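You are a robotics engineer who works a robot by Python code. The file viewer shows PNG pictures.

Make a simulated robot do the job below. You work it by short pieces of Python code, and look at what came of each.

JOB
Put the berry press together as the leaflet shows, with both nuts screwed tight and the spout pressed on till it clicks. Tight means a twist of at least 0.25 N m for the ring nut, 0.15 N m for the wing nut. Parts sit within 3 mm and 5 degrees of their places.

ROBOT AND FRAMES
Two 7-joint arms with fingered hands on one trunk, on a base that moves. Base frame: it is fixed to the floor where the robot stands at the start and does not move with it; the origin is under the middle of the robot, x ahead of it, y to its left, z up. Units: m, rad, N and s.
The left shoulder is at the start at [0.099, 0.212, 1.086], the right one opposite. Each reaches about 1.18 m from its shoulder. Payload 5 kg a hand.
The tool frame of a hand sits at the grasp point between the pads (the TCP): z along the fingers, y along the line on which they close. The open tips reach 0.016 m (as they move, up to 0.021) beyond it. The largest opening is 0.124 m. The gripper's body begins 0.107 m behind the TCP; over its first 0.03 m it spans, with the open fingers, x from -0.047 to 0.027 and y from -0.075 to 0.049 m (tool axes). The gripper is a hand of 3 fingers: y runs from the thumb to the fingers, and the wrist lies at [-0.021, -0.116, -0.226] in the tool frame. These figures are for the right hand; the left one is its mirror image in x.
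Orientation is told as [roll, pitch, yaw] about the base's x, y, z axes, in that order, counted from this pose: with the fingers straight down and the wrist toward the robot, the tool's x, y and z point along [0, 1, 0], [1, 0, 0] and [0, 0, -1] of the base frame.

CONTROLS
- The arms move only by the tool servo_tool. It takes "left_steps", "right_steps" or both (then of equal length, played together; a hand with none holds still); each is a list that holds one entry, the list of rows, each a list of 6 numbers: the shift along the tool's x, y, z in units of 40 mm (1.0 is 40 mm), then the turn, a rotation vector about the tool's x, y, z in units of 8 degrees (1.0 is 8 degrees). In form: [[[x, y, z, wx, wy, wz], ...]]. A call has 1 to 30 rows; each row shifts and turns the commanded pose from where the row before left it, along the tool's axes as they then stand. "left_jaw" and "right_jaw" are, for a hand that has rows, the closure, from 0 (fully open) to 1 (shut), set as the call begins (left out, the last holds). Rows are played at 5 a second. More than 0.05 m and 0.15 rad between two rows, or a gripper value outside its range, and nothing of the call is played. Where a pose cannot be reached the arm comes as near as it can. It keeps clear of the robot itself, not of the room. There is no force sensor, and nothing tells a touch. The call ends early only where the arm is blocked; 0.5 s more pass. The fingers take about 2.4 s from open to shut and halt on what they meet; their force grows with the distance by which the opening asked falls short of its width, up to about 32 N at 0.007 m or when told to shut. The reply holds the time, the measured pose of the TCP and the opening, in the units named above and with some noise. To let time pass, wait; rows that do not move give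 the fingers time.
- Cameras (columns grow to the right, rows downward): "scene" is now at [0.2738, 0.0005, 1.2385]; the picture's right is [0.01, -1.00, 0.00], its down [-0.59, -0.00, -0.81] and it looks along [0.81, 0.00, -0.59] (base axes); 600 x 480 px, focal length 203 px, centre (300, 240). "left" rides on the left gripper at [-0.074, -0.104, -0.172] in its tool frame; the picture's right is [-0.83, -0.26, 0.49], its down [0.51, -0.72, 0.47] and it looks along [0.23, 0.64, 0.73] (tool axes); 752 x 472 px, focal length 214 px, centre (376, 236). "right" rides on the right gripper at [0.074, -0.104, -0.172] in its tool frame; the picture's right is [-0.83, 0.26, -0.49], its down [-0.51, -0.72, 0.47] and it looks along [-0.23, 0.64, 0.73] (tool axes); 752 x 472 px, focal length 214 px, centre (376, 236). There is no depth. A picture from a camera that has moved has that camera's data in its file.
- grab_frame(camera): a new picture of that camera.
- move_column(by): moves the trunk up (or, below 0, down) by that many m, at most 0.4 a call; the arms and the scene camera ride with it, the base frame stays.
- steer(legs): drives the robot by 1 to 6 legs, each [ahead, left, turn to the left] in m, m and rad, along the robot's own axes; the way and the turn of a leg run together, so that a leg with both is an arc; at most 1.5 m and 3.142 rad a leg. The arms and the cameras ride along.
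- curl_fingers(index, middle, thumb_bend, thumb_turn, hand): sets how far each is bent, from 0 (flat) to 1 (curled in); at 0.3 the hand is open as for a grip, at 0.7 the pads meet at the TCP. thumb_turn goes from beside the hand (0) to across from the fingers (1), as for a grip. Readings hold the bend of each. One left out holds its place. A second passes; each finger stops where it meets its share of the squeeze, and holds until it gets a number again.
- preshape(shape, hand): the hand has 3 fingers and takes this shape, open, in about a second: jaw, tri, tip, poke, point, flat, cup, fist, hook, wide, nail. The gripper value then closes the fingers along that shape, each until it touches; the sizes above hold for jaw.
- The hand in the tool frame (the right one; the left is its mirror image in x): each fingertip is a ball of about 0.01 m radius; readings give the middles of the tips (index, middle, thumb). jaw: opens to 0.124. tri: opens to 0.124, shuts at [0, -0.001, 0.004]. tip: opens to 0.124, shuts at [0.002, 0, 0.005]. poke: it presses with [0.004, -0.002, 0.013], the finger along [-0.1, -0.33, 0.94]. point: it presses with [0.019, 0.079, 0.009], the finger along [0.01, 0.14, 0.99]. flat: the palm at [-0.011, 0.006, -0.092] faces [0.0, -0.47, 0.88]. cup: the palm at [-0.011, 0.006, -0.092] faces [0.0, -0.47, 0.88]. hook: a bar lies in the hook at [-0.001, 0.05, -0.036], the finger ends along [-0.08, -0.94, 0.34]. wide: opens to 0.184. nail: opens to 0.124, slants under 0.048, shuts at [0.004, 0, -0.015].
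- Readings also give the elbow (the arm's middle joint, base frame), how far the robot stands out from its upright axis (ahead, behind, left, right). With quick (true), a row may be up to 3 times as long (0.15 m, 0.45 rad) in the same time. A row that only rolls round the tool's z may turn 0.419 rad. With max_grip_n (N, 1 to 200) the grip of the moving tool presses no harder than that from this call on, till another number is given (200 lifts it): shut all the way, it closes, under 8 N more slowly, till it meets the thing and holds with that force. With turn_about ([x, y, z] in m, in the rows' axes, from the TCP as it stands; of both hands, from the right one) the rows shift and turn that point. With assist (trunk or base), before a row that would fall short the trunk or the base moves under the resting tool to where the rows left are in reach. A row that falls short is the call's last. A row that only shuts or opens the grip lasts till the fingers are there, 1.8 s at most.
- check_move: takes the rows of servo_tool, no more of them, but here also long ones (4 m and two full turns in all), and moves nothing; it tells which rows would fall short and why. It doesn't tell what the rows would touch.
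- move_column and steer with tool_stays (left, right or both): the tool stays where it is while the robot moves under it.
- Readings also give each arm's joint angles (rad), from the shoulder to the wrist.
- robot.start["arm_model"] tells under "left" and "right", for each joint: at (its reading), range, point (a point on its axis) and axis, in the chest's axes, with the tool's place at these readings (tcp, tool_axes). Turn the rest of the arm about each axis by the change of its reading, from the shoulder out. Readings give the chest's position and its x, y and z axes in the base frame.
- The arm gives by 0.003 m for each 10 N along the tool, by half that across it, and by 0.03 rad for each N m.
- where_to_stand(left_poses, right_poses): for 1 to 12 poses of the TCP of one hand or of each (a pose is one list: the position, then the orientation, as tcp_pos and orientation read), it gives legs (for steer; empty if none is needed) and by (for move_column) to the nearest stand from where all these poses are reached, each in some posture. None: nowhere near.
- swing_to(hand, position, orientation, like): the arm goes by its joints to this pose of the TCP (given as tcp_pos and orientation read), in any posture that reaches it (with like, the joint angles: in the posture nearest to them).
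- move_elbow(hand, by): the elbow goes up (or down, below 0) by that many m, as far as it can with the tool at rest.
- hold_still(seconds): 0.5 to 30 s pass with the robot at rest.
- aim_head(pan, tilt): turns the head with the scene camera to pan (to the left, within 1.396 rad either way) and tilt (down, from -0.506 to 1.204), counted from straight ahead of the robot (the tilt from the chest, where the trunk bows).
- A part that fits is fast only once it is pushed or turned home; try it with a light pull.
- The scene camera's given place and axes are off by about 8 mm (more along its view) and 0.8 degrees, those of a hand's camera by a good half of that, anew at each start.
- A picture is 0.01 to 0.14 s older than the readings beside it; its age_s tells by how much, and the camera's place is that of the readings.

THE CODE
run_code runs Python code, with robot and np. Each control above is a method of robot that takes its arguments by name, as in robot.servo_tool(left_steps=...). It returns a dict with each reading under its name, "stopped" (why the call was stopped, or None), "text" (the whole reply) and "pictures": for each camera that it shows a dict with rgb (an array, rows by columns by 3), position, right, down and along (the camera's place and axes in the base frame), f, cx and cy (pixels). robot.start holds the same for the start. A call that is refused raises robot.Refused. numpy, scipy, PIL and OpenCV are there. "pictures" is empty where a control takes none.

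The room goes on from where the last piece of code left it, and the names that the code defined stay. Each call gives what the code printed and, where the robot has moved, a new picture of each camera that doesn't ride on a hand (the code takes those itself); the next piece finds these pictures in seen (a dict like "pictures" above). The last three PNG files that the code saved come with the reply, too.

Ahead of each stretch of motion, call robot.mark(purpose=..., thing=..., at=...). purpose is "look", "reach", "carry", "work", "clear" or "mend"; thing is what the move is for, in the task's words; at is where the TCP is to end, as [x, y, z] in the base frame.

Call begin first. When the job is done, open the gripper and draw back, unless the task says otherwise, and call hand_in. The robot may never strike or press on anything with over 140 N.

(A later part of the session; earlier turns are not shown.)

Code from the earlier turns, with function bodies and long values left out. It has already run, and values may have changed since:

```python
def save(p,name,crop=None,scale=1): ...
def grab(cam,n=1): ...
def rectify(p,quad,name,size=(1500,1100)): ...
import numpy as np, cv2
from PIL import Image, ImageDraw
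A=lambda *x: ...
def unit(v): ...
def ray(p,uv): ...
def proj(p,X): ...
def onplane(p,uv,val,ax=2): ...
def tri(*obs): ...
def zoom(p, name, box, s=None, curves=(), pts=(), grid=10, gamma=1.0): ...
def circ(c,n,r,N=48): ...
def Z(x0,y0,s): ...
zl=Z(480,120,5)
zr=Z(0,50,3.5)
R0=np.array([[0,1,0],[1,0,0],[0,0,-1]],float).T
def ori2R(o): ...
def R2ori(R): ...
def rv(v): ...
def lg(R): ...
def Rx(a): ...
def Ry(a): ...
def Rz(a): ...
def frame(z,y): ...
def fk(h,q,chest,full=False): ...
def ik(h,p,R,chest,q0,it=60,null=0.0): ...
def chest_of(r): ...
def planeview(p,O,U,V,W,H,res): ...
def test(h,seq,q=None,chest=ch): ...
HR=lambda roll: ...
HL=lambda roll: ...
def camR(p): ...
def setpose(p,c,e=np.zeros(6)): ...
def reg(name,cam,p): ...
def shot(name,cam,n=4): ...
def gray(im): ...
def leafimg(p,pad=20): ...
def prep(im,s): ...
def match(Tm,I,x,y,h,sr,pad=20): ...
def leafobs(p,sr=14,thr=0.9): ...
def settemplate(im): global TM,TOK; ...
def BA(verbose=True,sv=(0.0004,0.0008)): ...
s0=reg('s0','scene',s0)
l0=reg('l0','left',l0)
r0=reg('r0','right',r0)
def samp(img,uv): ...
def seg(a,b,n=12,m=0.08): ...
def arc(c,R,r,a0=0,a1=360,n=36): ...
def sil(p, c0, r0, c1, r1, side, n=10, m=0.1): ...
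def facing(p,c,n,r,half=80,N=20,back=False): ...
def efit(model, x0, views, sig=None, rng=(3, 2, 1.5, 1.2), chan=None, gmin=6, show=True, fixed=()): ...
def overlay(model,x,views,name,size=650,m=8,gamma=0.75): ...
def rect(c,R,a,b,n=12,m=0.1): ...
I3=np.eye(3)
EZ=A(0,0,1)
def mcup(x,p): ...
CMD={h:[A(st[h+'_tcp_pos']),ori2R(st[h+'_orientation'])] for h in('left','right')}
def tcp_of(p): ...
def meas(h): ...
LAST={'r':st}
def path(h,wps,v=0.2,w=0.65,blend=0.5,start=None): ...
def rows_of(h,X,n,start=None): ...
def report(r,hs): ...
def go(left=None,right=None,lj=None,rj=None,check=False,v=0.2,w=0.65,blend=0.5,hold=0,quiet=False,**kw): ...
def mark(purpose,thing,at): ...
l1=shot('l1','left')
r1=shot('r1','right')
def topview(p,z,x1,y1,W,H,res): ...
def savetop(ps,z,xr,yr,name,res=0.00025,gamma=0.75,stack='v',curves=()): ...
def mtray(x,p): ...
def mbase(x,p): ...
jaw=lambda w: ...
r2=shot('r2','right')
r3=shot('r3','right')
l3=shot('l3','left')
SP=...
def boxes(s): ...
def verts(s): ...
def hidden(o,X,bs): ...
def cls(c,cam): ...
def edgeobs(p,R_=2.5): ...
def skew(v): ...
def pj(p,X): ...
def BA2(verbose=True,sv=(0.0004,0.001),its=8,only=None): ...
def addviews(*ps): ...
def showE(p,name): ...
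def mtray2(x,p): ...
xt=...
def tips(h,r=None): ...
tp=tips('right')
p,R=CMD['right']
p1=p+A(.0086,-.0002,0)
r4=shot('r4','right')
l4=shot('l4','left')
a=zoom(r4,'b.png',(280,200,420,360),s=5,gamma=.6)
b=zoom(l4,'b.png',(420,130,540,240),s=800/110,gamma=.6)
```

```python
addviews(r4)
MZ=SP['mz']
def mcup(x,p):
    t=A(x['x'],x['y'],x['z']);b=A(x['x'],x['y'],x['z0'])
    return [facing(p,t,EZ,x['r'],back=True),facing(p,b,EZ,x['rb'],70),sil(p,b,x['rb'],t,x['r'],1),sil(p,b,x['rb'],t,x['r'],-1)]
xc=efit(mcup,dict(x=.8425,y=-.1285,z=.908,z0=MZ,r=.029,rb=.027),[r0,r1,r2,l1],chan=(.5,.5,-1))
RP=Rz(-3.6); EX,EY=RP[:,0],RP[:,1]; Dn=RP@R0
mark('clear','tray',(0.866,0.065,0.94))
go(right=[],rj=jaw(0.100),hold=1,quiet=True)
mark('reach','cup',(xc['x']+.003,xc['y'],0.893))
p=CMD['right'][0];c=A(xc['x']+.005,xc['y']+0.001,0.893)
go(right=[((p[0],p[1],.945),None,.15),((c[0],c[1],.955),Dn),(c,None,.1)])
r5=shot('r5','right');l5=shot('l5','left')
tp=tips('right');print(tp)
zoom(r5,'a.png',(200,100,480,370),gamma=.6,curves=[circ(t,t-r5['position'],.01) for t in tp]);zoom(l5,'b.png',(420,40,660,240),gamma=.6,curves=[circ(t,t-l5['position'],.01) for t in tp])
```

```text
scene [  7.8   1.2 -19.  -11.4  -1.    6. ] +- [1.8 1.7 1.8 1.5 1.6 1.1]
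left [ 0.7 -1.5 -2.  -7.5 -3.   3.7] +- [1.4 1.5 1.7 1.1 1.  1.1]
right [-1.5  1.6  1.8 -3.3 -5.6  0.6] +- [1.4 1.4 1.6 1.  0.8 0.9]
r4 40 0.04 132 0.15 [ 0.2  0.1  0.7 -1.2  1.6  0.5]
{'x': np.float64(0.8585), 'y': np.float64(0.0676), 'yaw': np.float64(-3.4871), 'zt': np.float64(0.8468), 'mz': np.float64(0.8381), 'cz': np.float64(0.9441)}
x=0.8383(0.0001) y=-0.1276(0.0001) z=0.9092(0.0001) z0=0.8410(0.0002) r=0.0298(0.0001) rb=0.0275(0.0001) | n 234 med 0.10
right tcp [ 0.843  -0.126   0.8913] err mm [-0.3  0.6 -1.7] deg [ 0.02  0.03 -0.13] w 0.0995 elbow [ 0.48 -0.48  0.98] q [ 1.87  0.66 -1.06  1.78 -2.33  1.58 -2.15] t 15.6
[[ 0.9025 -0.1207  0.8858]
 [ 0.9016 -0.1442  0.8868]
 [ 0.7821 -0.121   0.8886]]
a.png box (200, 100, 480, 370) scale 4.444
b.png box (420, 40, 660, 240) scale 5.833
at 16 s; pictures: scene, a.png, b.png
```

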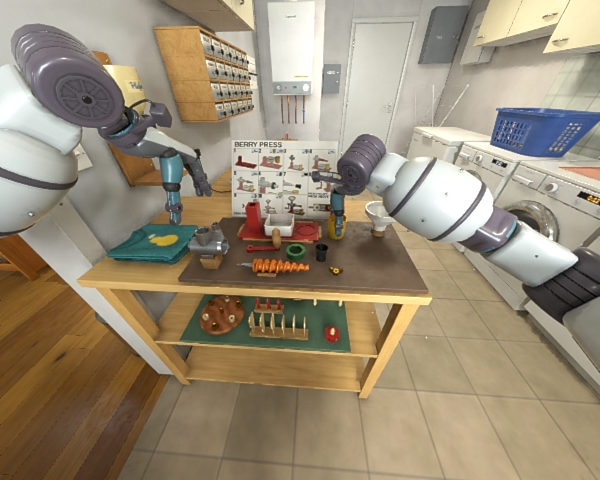

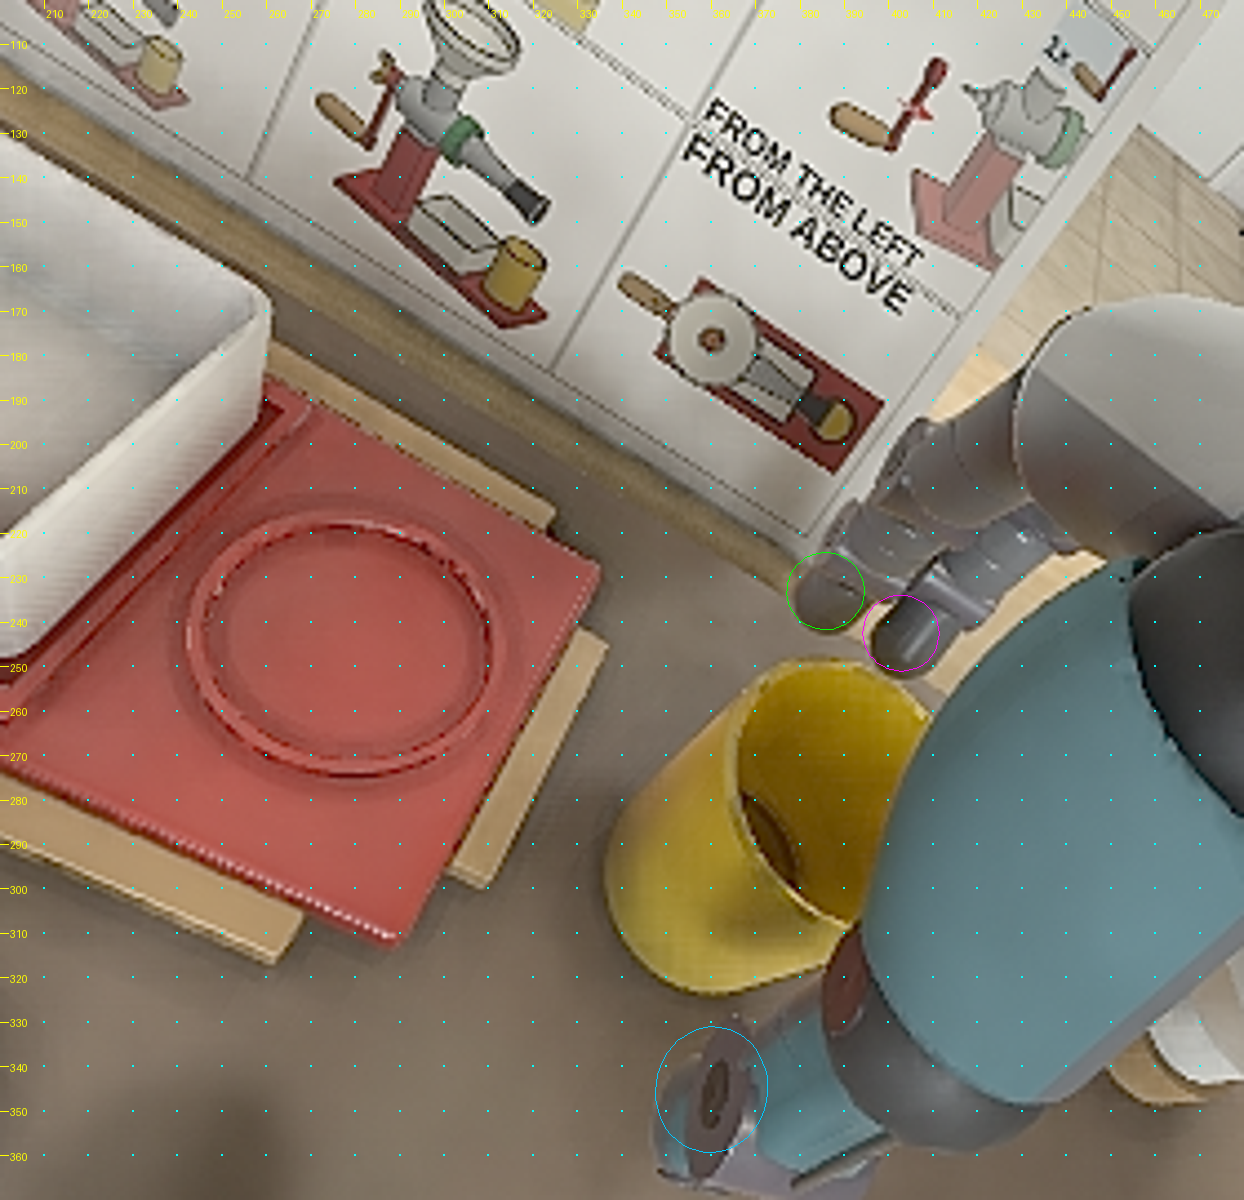

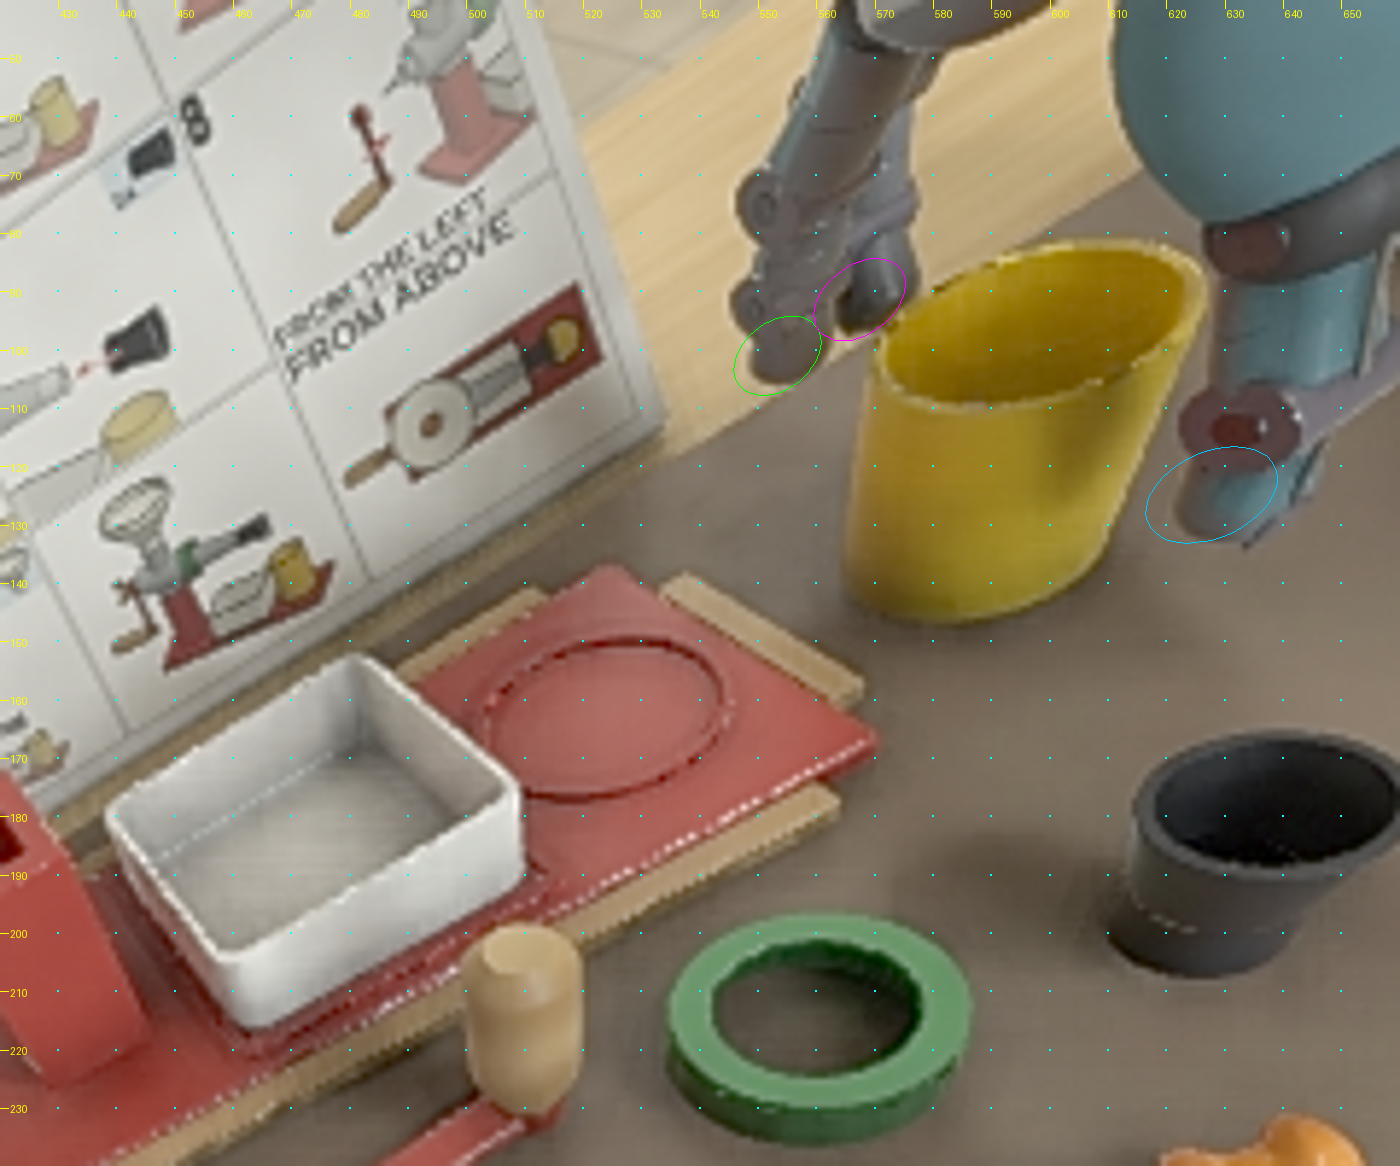

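```python
r=go(right=[],rj=1,max_grip_n=12); print(r['right_fingertips'],r['right_bend'])
r6=shot('r6','right');l6=shot('l6','left')
addviews(r5,r6,l6)
def mcup2(x,p):
    R=Rx(x['rx'])@Ry(x['ry']);n=R[:,2];b=A(x['x'],x['y'],x['z0']);t=b+n*x['h']
    if p['cam']=='right':
        a=arc(t,R,x['r'],0,100,14)
        return [a,arc(b,R,x['rb'],80,200,16),sil(p,b,x['rb'],t,x['r'],-1)]
    return [arc(t,R,x['r'],-130,-20,14),facing(p,b,n,x['rb'],70),sil(p,b,x['rb'],t,x['r'],-1)[:6],sil(p,b,x['rb'],t,x['r'],1)[:4]]
xc=efit(mcup2,dict(x=.8383,y=-.1276,h=.069,z0=.84,r=.0298,rb=.0278,rx=0,ry=0),[r6,l6],chan=(.5,.5,-1),sig=dict(r=.0005,rb=.0005,rx=1,ry=1,z0=.002),rng=(4,3,2,1.5))
overlay(mcup2,xc,[r6,l6],'a.png')
def mring(x,p):
    c=A(x['x'],x['y'],x['z']);return [arc(c,I3,x['r'],0,360,60)]
savetop([r6,l6],0.850,(0.81,0.90),(-0.075,0.03),'b.png',gamma=0.6,res=.00015,stack='h',curves=[circ(A(.8530,-.0255,.85),EZ,.0293),circ(A(.8530,-.0255,.85),EZ,.0323)])
```

```text
right tcp [ 0.8431 -0.1258  0.8919] err mm [-0.2  0.9 -1.1] deg [ 0.04 -0.01 -0.14] w 0.0512 elbow [ 0.48 -0.48  0.98] q [ 1.87  0.66 -1.06  1.78 -2.33  1.58 -2.15] t 18.0
[[0.0093, 0.0336, 0.0045], [-0.0148, 0.0345, 0.0048], [0.0007, -0.0385, 0.0033]] [0.54, 0.54, 0.52, 1.0]
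scene [  8.    0.8 -19.  -12.1  -1.2   5.5] +- [1.8 1.7 1.8 1.5 1.6 1.1]
left [ 0.6 -1.9 -1.9 -8.6 -2.3  3.5] +- [1.4 1.5 1.7 1.  0.9 1. ]
right [-1.5  1.3  1.8 -4.1 -5.7  0.4] +- [1.4 1.4 1.6 1.  0.7 0.8]
r5 46 0.04 97 0.16 [-0.1 -0.   0.4  0.6 -0.1 -0.6]
r6 46 0.03 100 0.16 [-0.   0.3 -0.   0.8  0.3 -0.3]
l6 96 0.03 183 0.16 [ 0.1 -0.2 -0.2  0.   0.2 -0.1]
{'x': np.float64(0.8587), 'y': np.float64(0.0674), 'yaw': np.float64(-3.4146), 'zt': np.float64(0.8465), 'mz': np.float64(0.8377), 'cz': np.float64(0.944)}
x=0.8366(0.0002) y=-0.1279(0.0003) h=0.0670(0.0005) z0=0.8415(0.0004) r=0.0302(0.0005) rb=0.0280(0.0002) rx=-0.4971(0.6037) ry=-1.0578(0.4993) | n 73 med 0.12
at 18 s; pictures: scene, a.png, b.png
```

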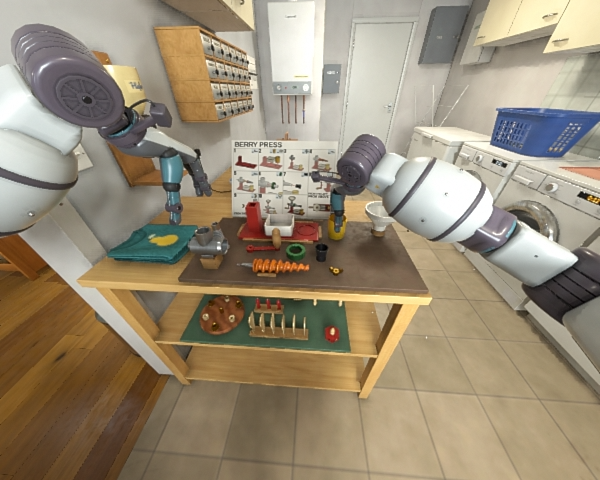

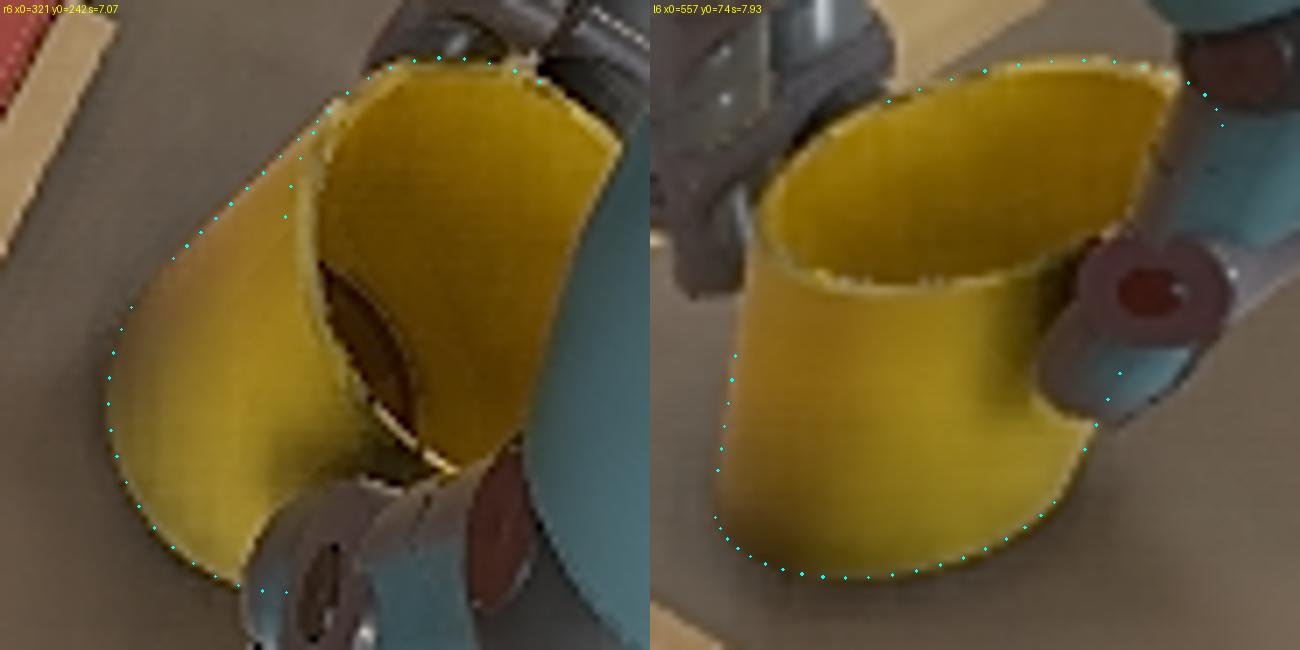

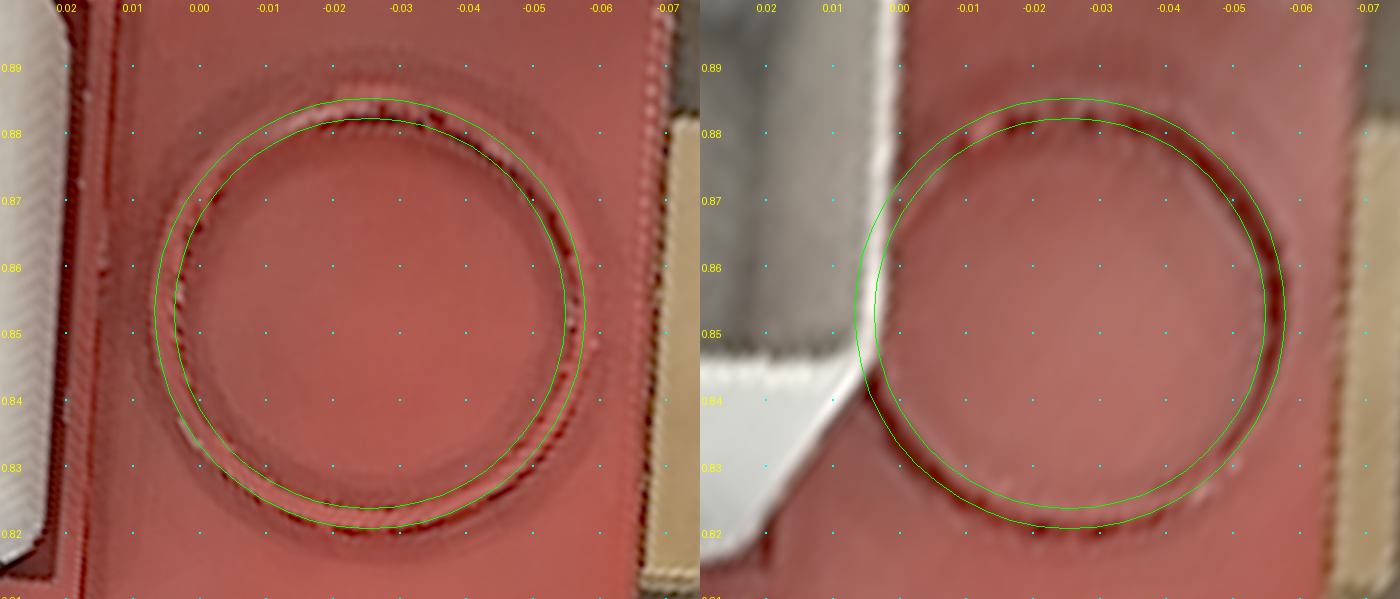

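```python
p=CMD['right'][0].copy();q=p+A(.0167,.1018,.0085)
mark('carry','cup',q)
go(right=[(p+A(0,0,.03),None,.1),(q+A(0,0,.024),None,.15),(q+A(0,0,.006),None,.06),(q,None,.02)])
r7=shot('r7','right');l7=shot('l7','left')
a=zoom(r7,'b.png',(300,220,440,360),s=5.5,gamma=.6);b=zoom(l7,'b.png',(470,100,580,210),s=7,gamma=.6)
Image.fromarray(np.hstack([a,b])).save('b.png')
addviews(r7,l7)
xc=efit(mcup2,dict(x=.8533,y=-.0257,h=.067,z0=.8503,r=.0298,rb=.0278,rx=0,ry=0),[r7,l7],chan=(0,1,-.7),sig=dict(r=.0005,rb=.0005,rx=1,ry=1,z0=.002),rng=(3,2,1.5))
```

```text
right tcp [ 0.8593 -0.0236  0.9015] err mm [-0.8  1.2  0. ] deg [ 0.01 -0.25  0.22] w 0.0495 elbow [ 0.53 -0.4   0.98] q [ 1.93  0.47 -1.11  1.68 -2.38  1.62 -2.09] t 20.6
b.png box (300, 220, 440, 360) scale 5.5
b.png box (470, 100, 580, 210) scale 7
scene [  7.9   0.6 -18.6 -11.9  -1.    5.2] +- [1.8 1.6 1.8 1.4 1.6 1. ]
left [ 0.6 -1.7 -1.4 -7.8 -2.2  3.1] +- [1.4 1.4 1.6 0.9 0.8 0.9]
right [-1.7  1.1  1.9 -3.8 -5.2  0.2] +- [1.4 1.4 1.6 0.9 0.7 0.8]
r7 47 0.04 135 0.11 [-0.3  0.3  0.3 -0.   0.   0.9]
l7 82 0.03 151 0.14 [ 0.  -0.1 -0.2 -0.1  0.  -0.1]
{'x': np.float64(0.8589), 'y': np.float64(0.0674), 'yaw': np.float64(-3.4452), 'zt': np.float64(0.8465), 'mz': np.float64(0.8377), 'cz': np.float64(0.9439)}
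x=0.8550(0.0004) y=-0.0260(0.0004) h=0.0701(0.0008) z0=0.8494(0.0006) r=0.0297(0.0005) rb=0.0281(0.0003) rx=-0.9995(0.6389) ry=-1.2268(0.7023) | n 69 med 0.13
at 21 s; pictures: scene, b.png
```

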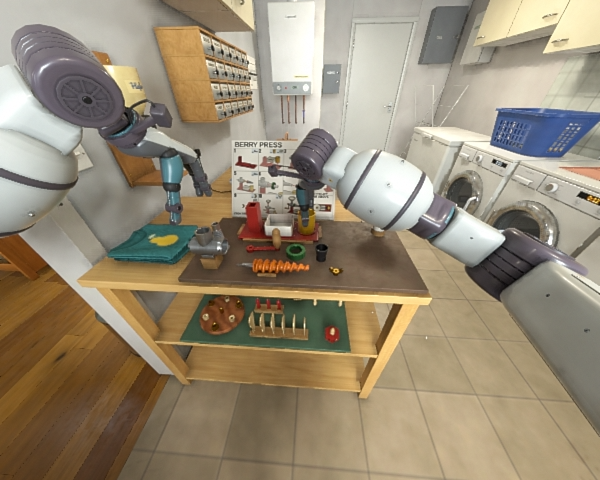

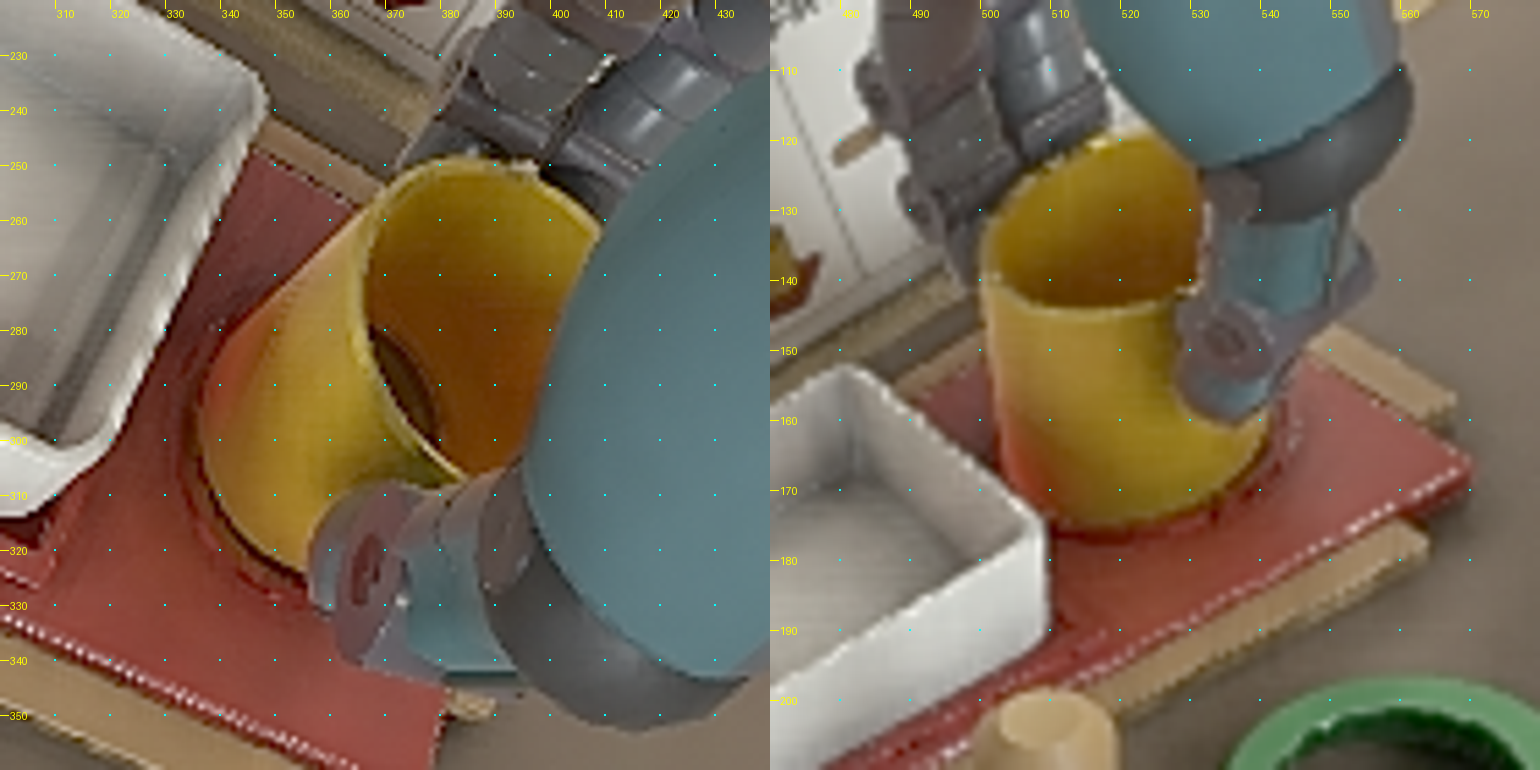

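```python
def bodyframe(x): return A(x['x'],x['y'],x['z']),Rz(x['yaw'])@Rx(x.get('rx',0))@Ry(x.get('ry',0))
def mbody(x,p):
    c,R=bodyframe(x);ey=R[:,1];ez=R[:,2];m=c-ey*x['lm'];b=c+ey*x['lb'];t=c+ez*x['ht'];n=p['name'];Ry_=np.stack([R[:,0],ez,-ey],1)
    out=[]
    if n in('l0','l1'): out=[arc(t,R,x['rt'],0,360,36),arc(t,R,x['ri'],0,360,30),sil(p,m,x['r'],c-ey*.02,x['r'],1,6),sil(p,m,x['r'],c-ey*.02,x['r'],-1,6),sil(p,c+ey*.022,x['r'],b,x['r'],1,5),sil(p,c+ey*.022,x['r'],b,x['r'],-1,5),facing(p,m,ey,x['r'],70),facing(p,b,ey,x['r'],70)]
    if n=='r0': out=[arc(m,Ry_,x['r'],-90,130,30)]
    if n=='s0': out=[facing(p,t,ez,x['rt'],70,back=True),sil(p,c+ez*.028,x['rt'],t,x['rt'],1,5),sil(p,c+ez*.028,x['rt'],t,x['rt'],-1,5)]
    return out
xB=dict(x=.693,y=.2485,z=.9065,yaw=-3.5,lm=.048,lb=.040,ht=.046,rt=.021,ri=.017,r=.0235)
overlay(mbody,xB,[l0,l1,r0,s0],'a.png')
xB=efit(mbody,xB,[l0,l1,r0,s0],rng=(3,2,1.5,1.2))
overlay(mbody,xB,[l0,l1,r0,s0],'b.png')
zoom(l1,'c.png',(470,210,680,330),gamma=.7)
```

```text
x=0.6949(0.0000) y=0.2486(0.0001) z=0.9053(0.0001) yaw=-3.5753(0.1087) lm=0.0479(0.0001) lb=0.0373(0.0001) ht=0.0496(0.0002) rt=0.0201(0.0001) ri=0.0161(0.0001) r=0.0236(0.0001) | n 289 med 0.15
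c.png box (470, 210, 680, 330) scale 6.667
at 21 s; pictures: a.png, b.png, c.png
```

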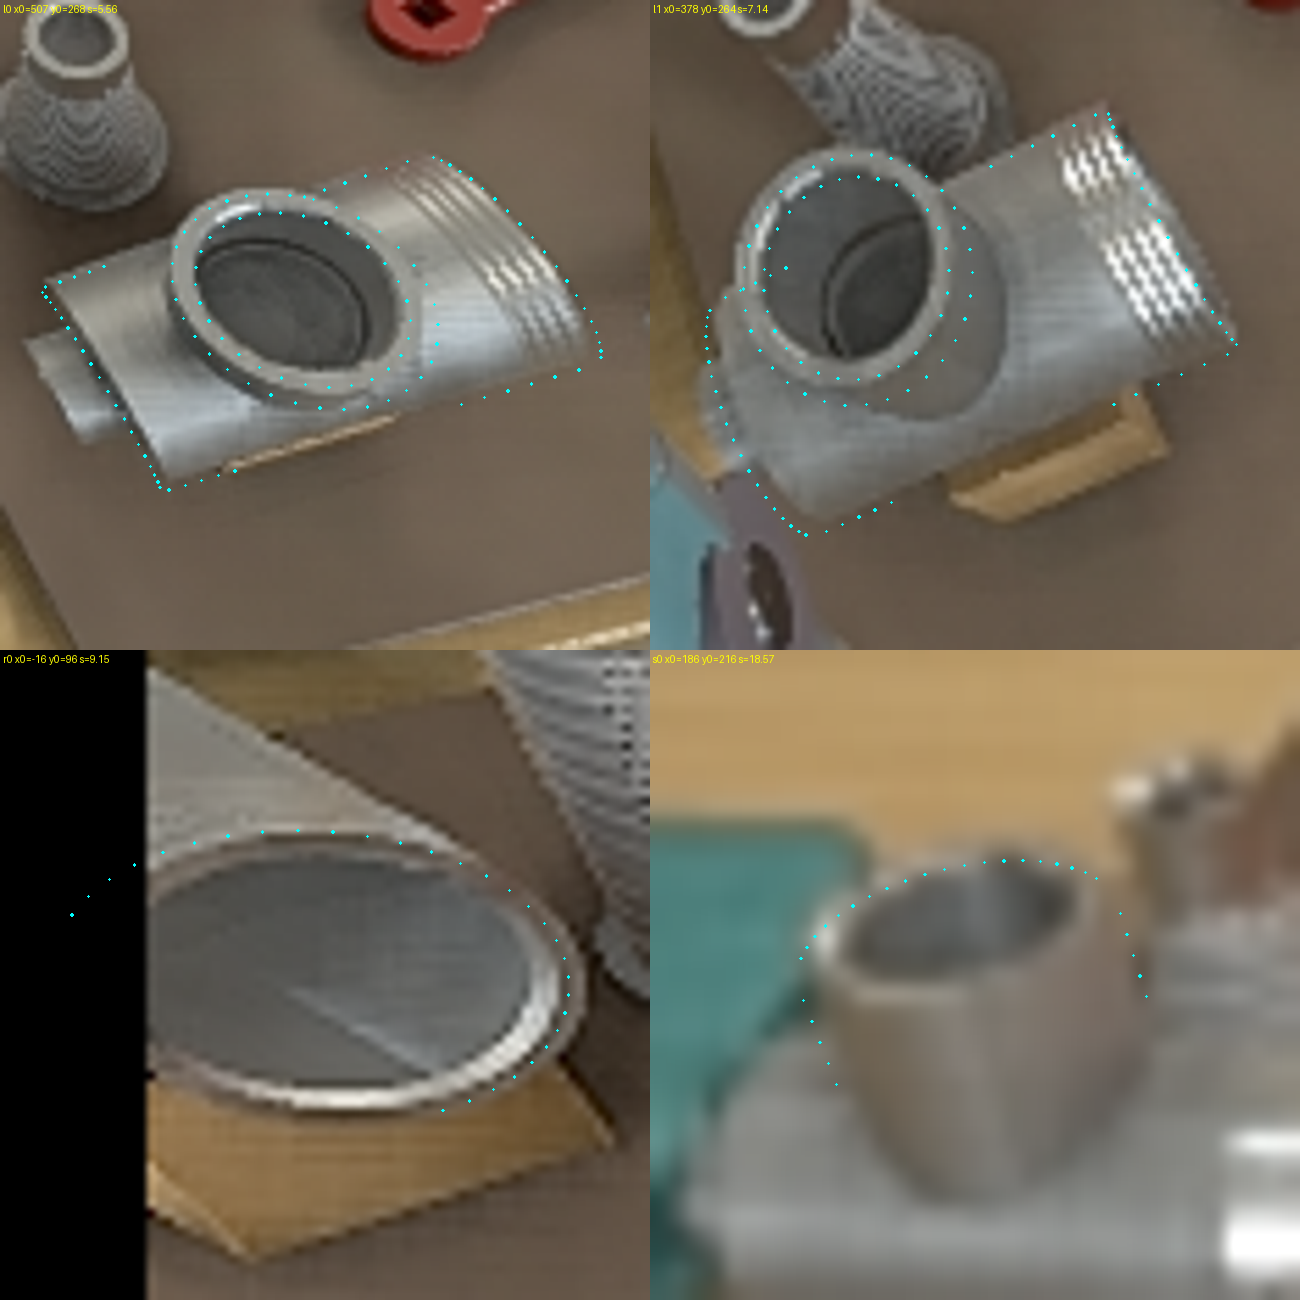

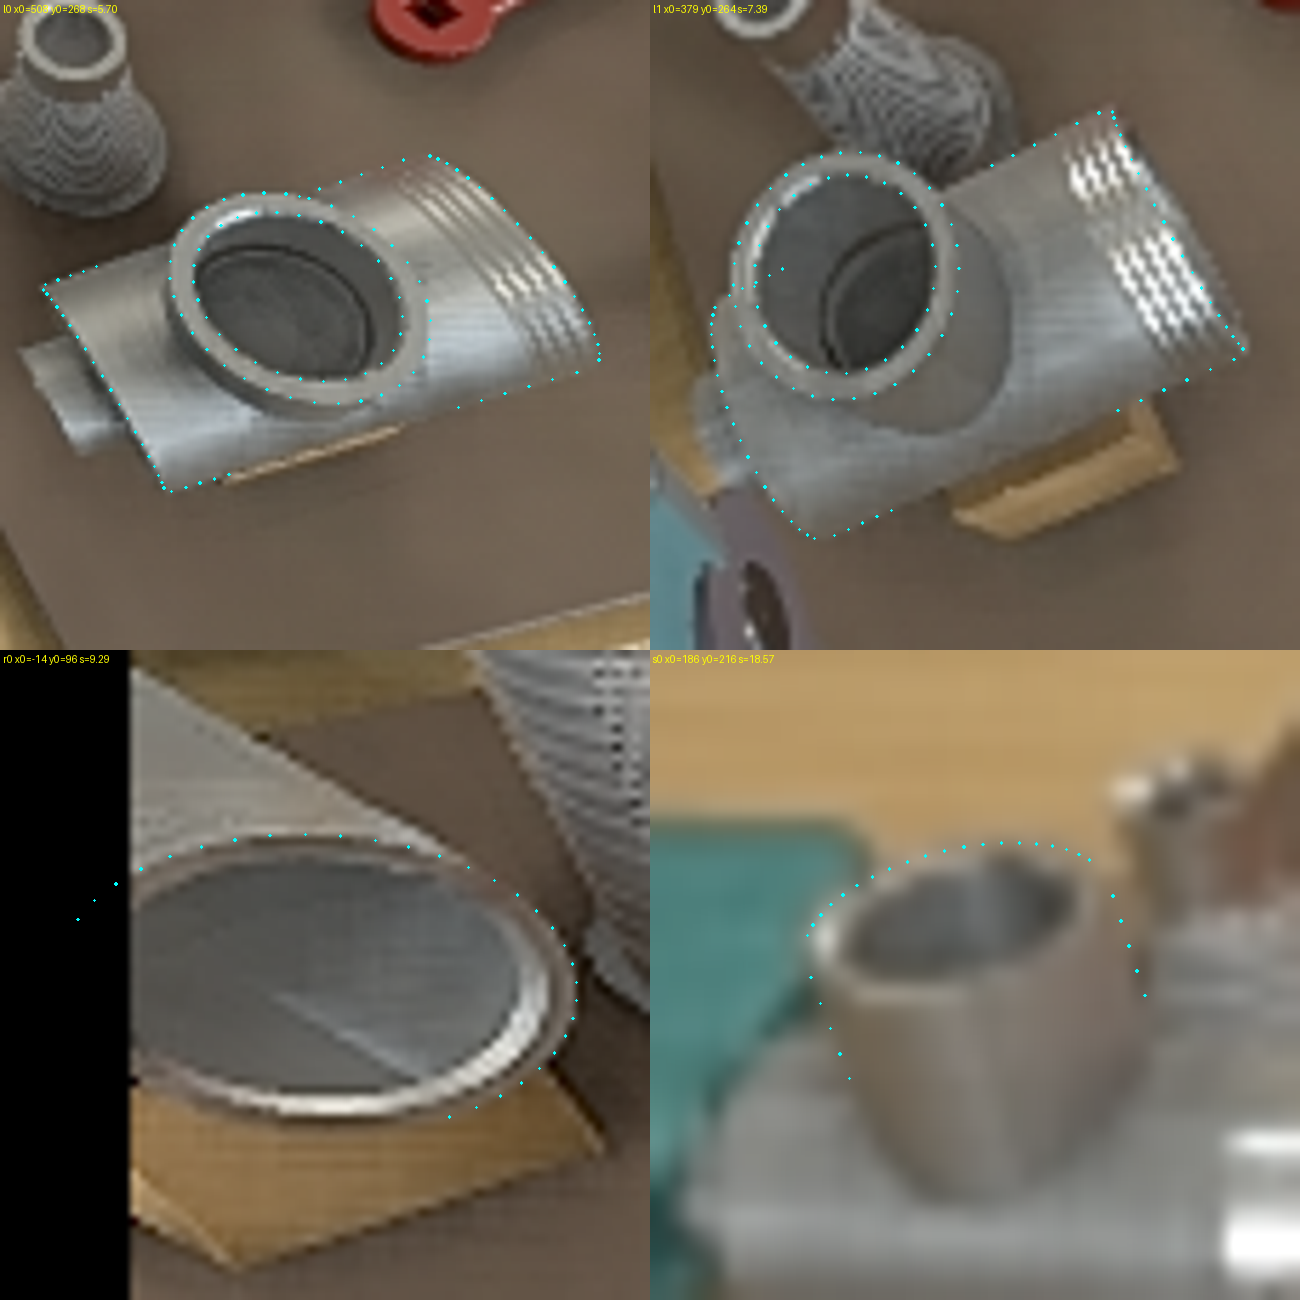

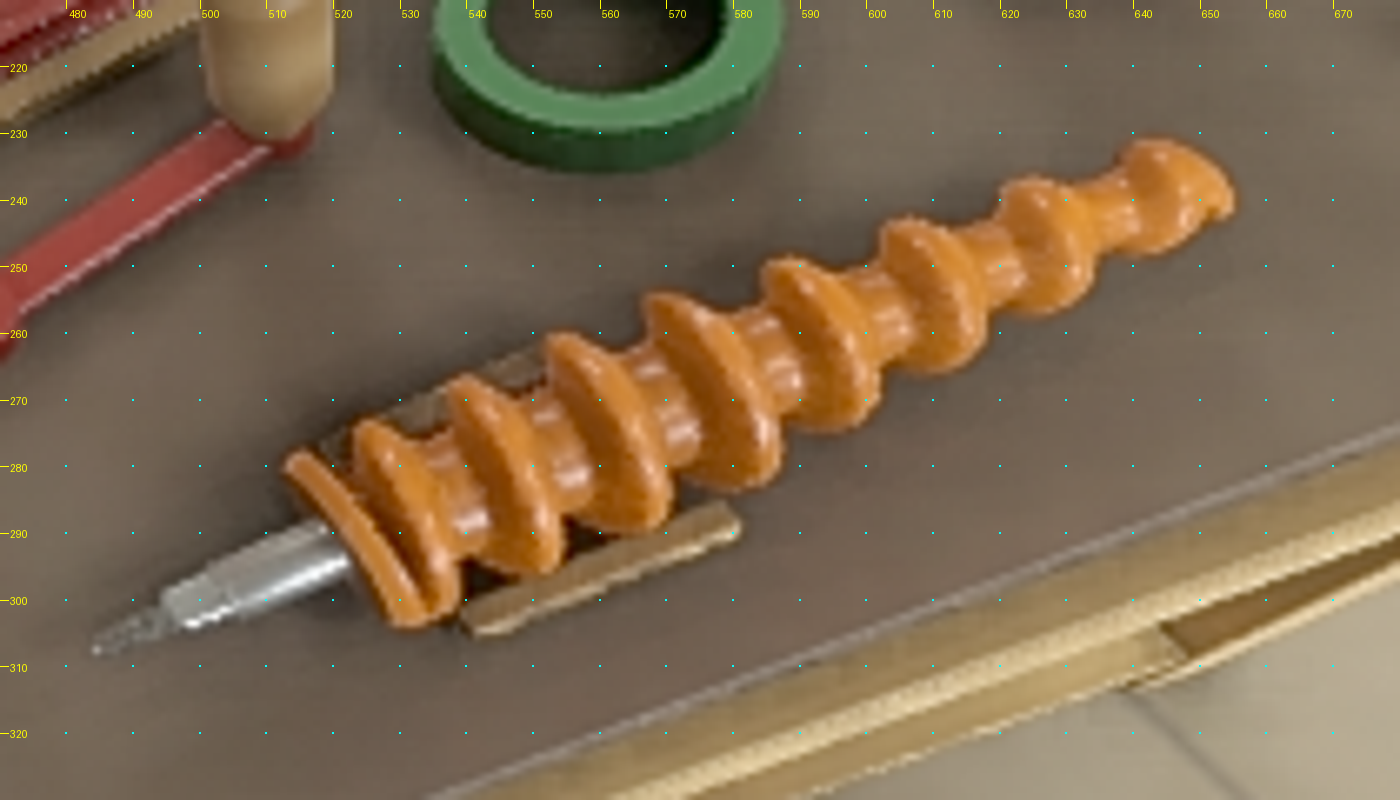

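```python
print('tip',tri((l0,zl(718,1031)),(r0,(47.8,177.3)),(l1,(484,307.5))))
print('end',tri((r0,zr(643,703)),(r1,(143.5,247.5))))
def augframe(x): 
    R=Rz(x['yaw'])@Rx(x['rx']);return A(x['x'],x['y'],x['z']),R
def maug(x,p):
    c,R=augframe(x);e=R[:,1];n=p['name']
    out=[(sil(p,c+e*.004,x['rs'],c+e*.02,x['rs'],s,7),None) for s in(1,-1)] if n in('l0','l1') else []
    out+=[(sil(p,c+e*.038,x['rt'],c+e*.05,x['rt'],s,5),None) for s in(1,-1)] if n=='r0' else []
    if n in('l0','l1'): out+=[(arc(c,np.stack([R[:,0],R[:,2],-e],1),x['r'],10,60,8),(1,0,-1)),(arc(c,np.stack([R[:,0],R[:,2],-e],1),x['r'],130,200,8),(1,0,-1))]
    if n in('r0',): out+=[(facing(p,c,e,x['r'],80),(1,0,-1))]
    if n in('r0','r1'): out+=[(facing(p,c-e*x['L'],e,x['re'],80,back=True),(1,0,-1))]
    return out
xA=efit(maug,dict(x=.669,y=.12,z=.8565,yaw=-3.5,rx=0,rs=.006,rt=.003,r=.0185,L=.145,re=.008),[l0,l1,r0,r1],sig=dict(rx=.5,re=.001))
def maugshow(x,p):
    c,R=augframe(x);e=R[:,1]
    return maug(x,p)+[sil(p,c,x['r'],c-e*.08,x['r'],s,9,0) for s in(1,-1)]+[sil(p,c-e*.08,x['r'],c-e*x['L'],x['re'],s,8,0) for s in(1,-1)]+[seg(c,c+e*.06,7,0)]
overlay(maugshow,xA,[l0,l1,r0,r1],'a.png',size=750)
def mscr(x,p):
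    b=A(x['x'],x['y'],x['z0']);t=A(x['x'],x['y'],x['z']);n=p['name'];k=t-EZ*x['hn'];o=[]
    if n!='r3': o+=[arc(t,I3,x['rt'],0,360,24),arc(t,I3,x['ri'],0,360,20)]
    if n in('r0','r3'): o+=[sil(p,b+EZ*.008,x['r0'],k,x['r1'],s,12) for s in(1,-1)]
    if n=='r0': o+=[sil(p,k,x['rt'],t,x['rt'],s,5) for s in(1,-1)]
    if n!='l1': o+=[facing(p,b,EZ,x['rf'],80)]
    return o
xS=efit(mscr,dict(x=.764,y=.2455,z=.933,z0=.839,hn=.018,rt=.011,ri=.008,r0=.0205,r1=.012,rf=.023),[l0,l1,r0,r3],fixed=('hn',))
overlay(mscr,xS,[l0,l1,r0,r3],'b.png')
```

```text
tip (array([0.67  , 0.1735, 0.8591]), array([ 0.0845,  0.9836,  0.5401, -0.655 , -0.0008, -0.1481]))
end (array([ 0.6617, -0.0206,  0.8452]), array([ 0.0515, -0.2458, -0.0222,  0.137 ]))
x=0.6674(0.0001) y=0.1229(0.0002) z=0.8569(0.0003) yaw=-3.2137(0.1565) rx=1.5058(0.6477) rs=0.0056(0.0001) rt=0.0026(0.0001) r=0.0169(0.0002) L=0.1487(0.0005) re=0.0077(0.0002) | n 132 med 0.10
x=0.7637(0.0000) y=0.2459(0.0001) z=0.9331(0.0001) z0=0.8427(0.0003) rt=0.0110(0.0001) ri=0.0078(0.0001) r0=0.0187(0.0001) r1=0.0113(0.0001) rf=0.0232(0.0001) | n 235 med 0.14
at 21 s; pictures: a.png, b.png
```

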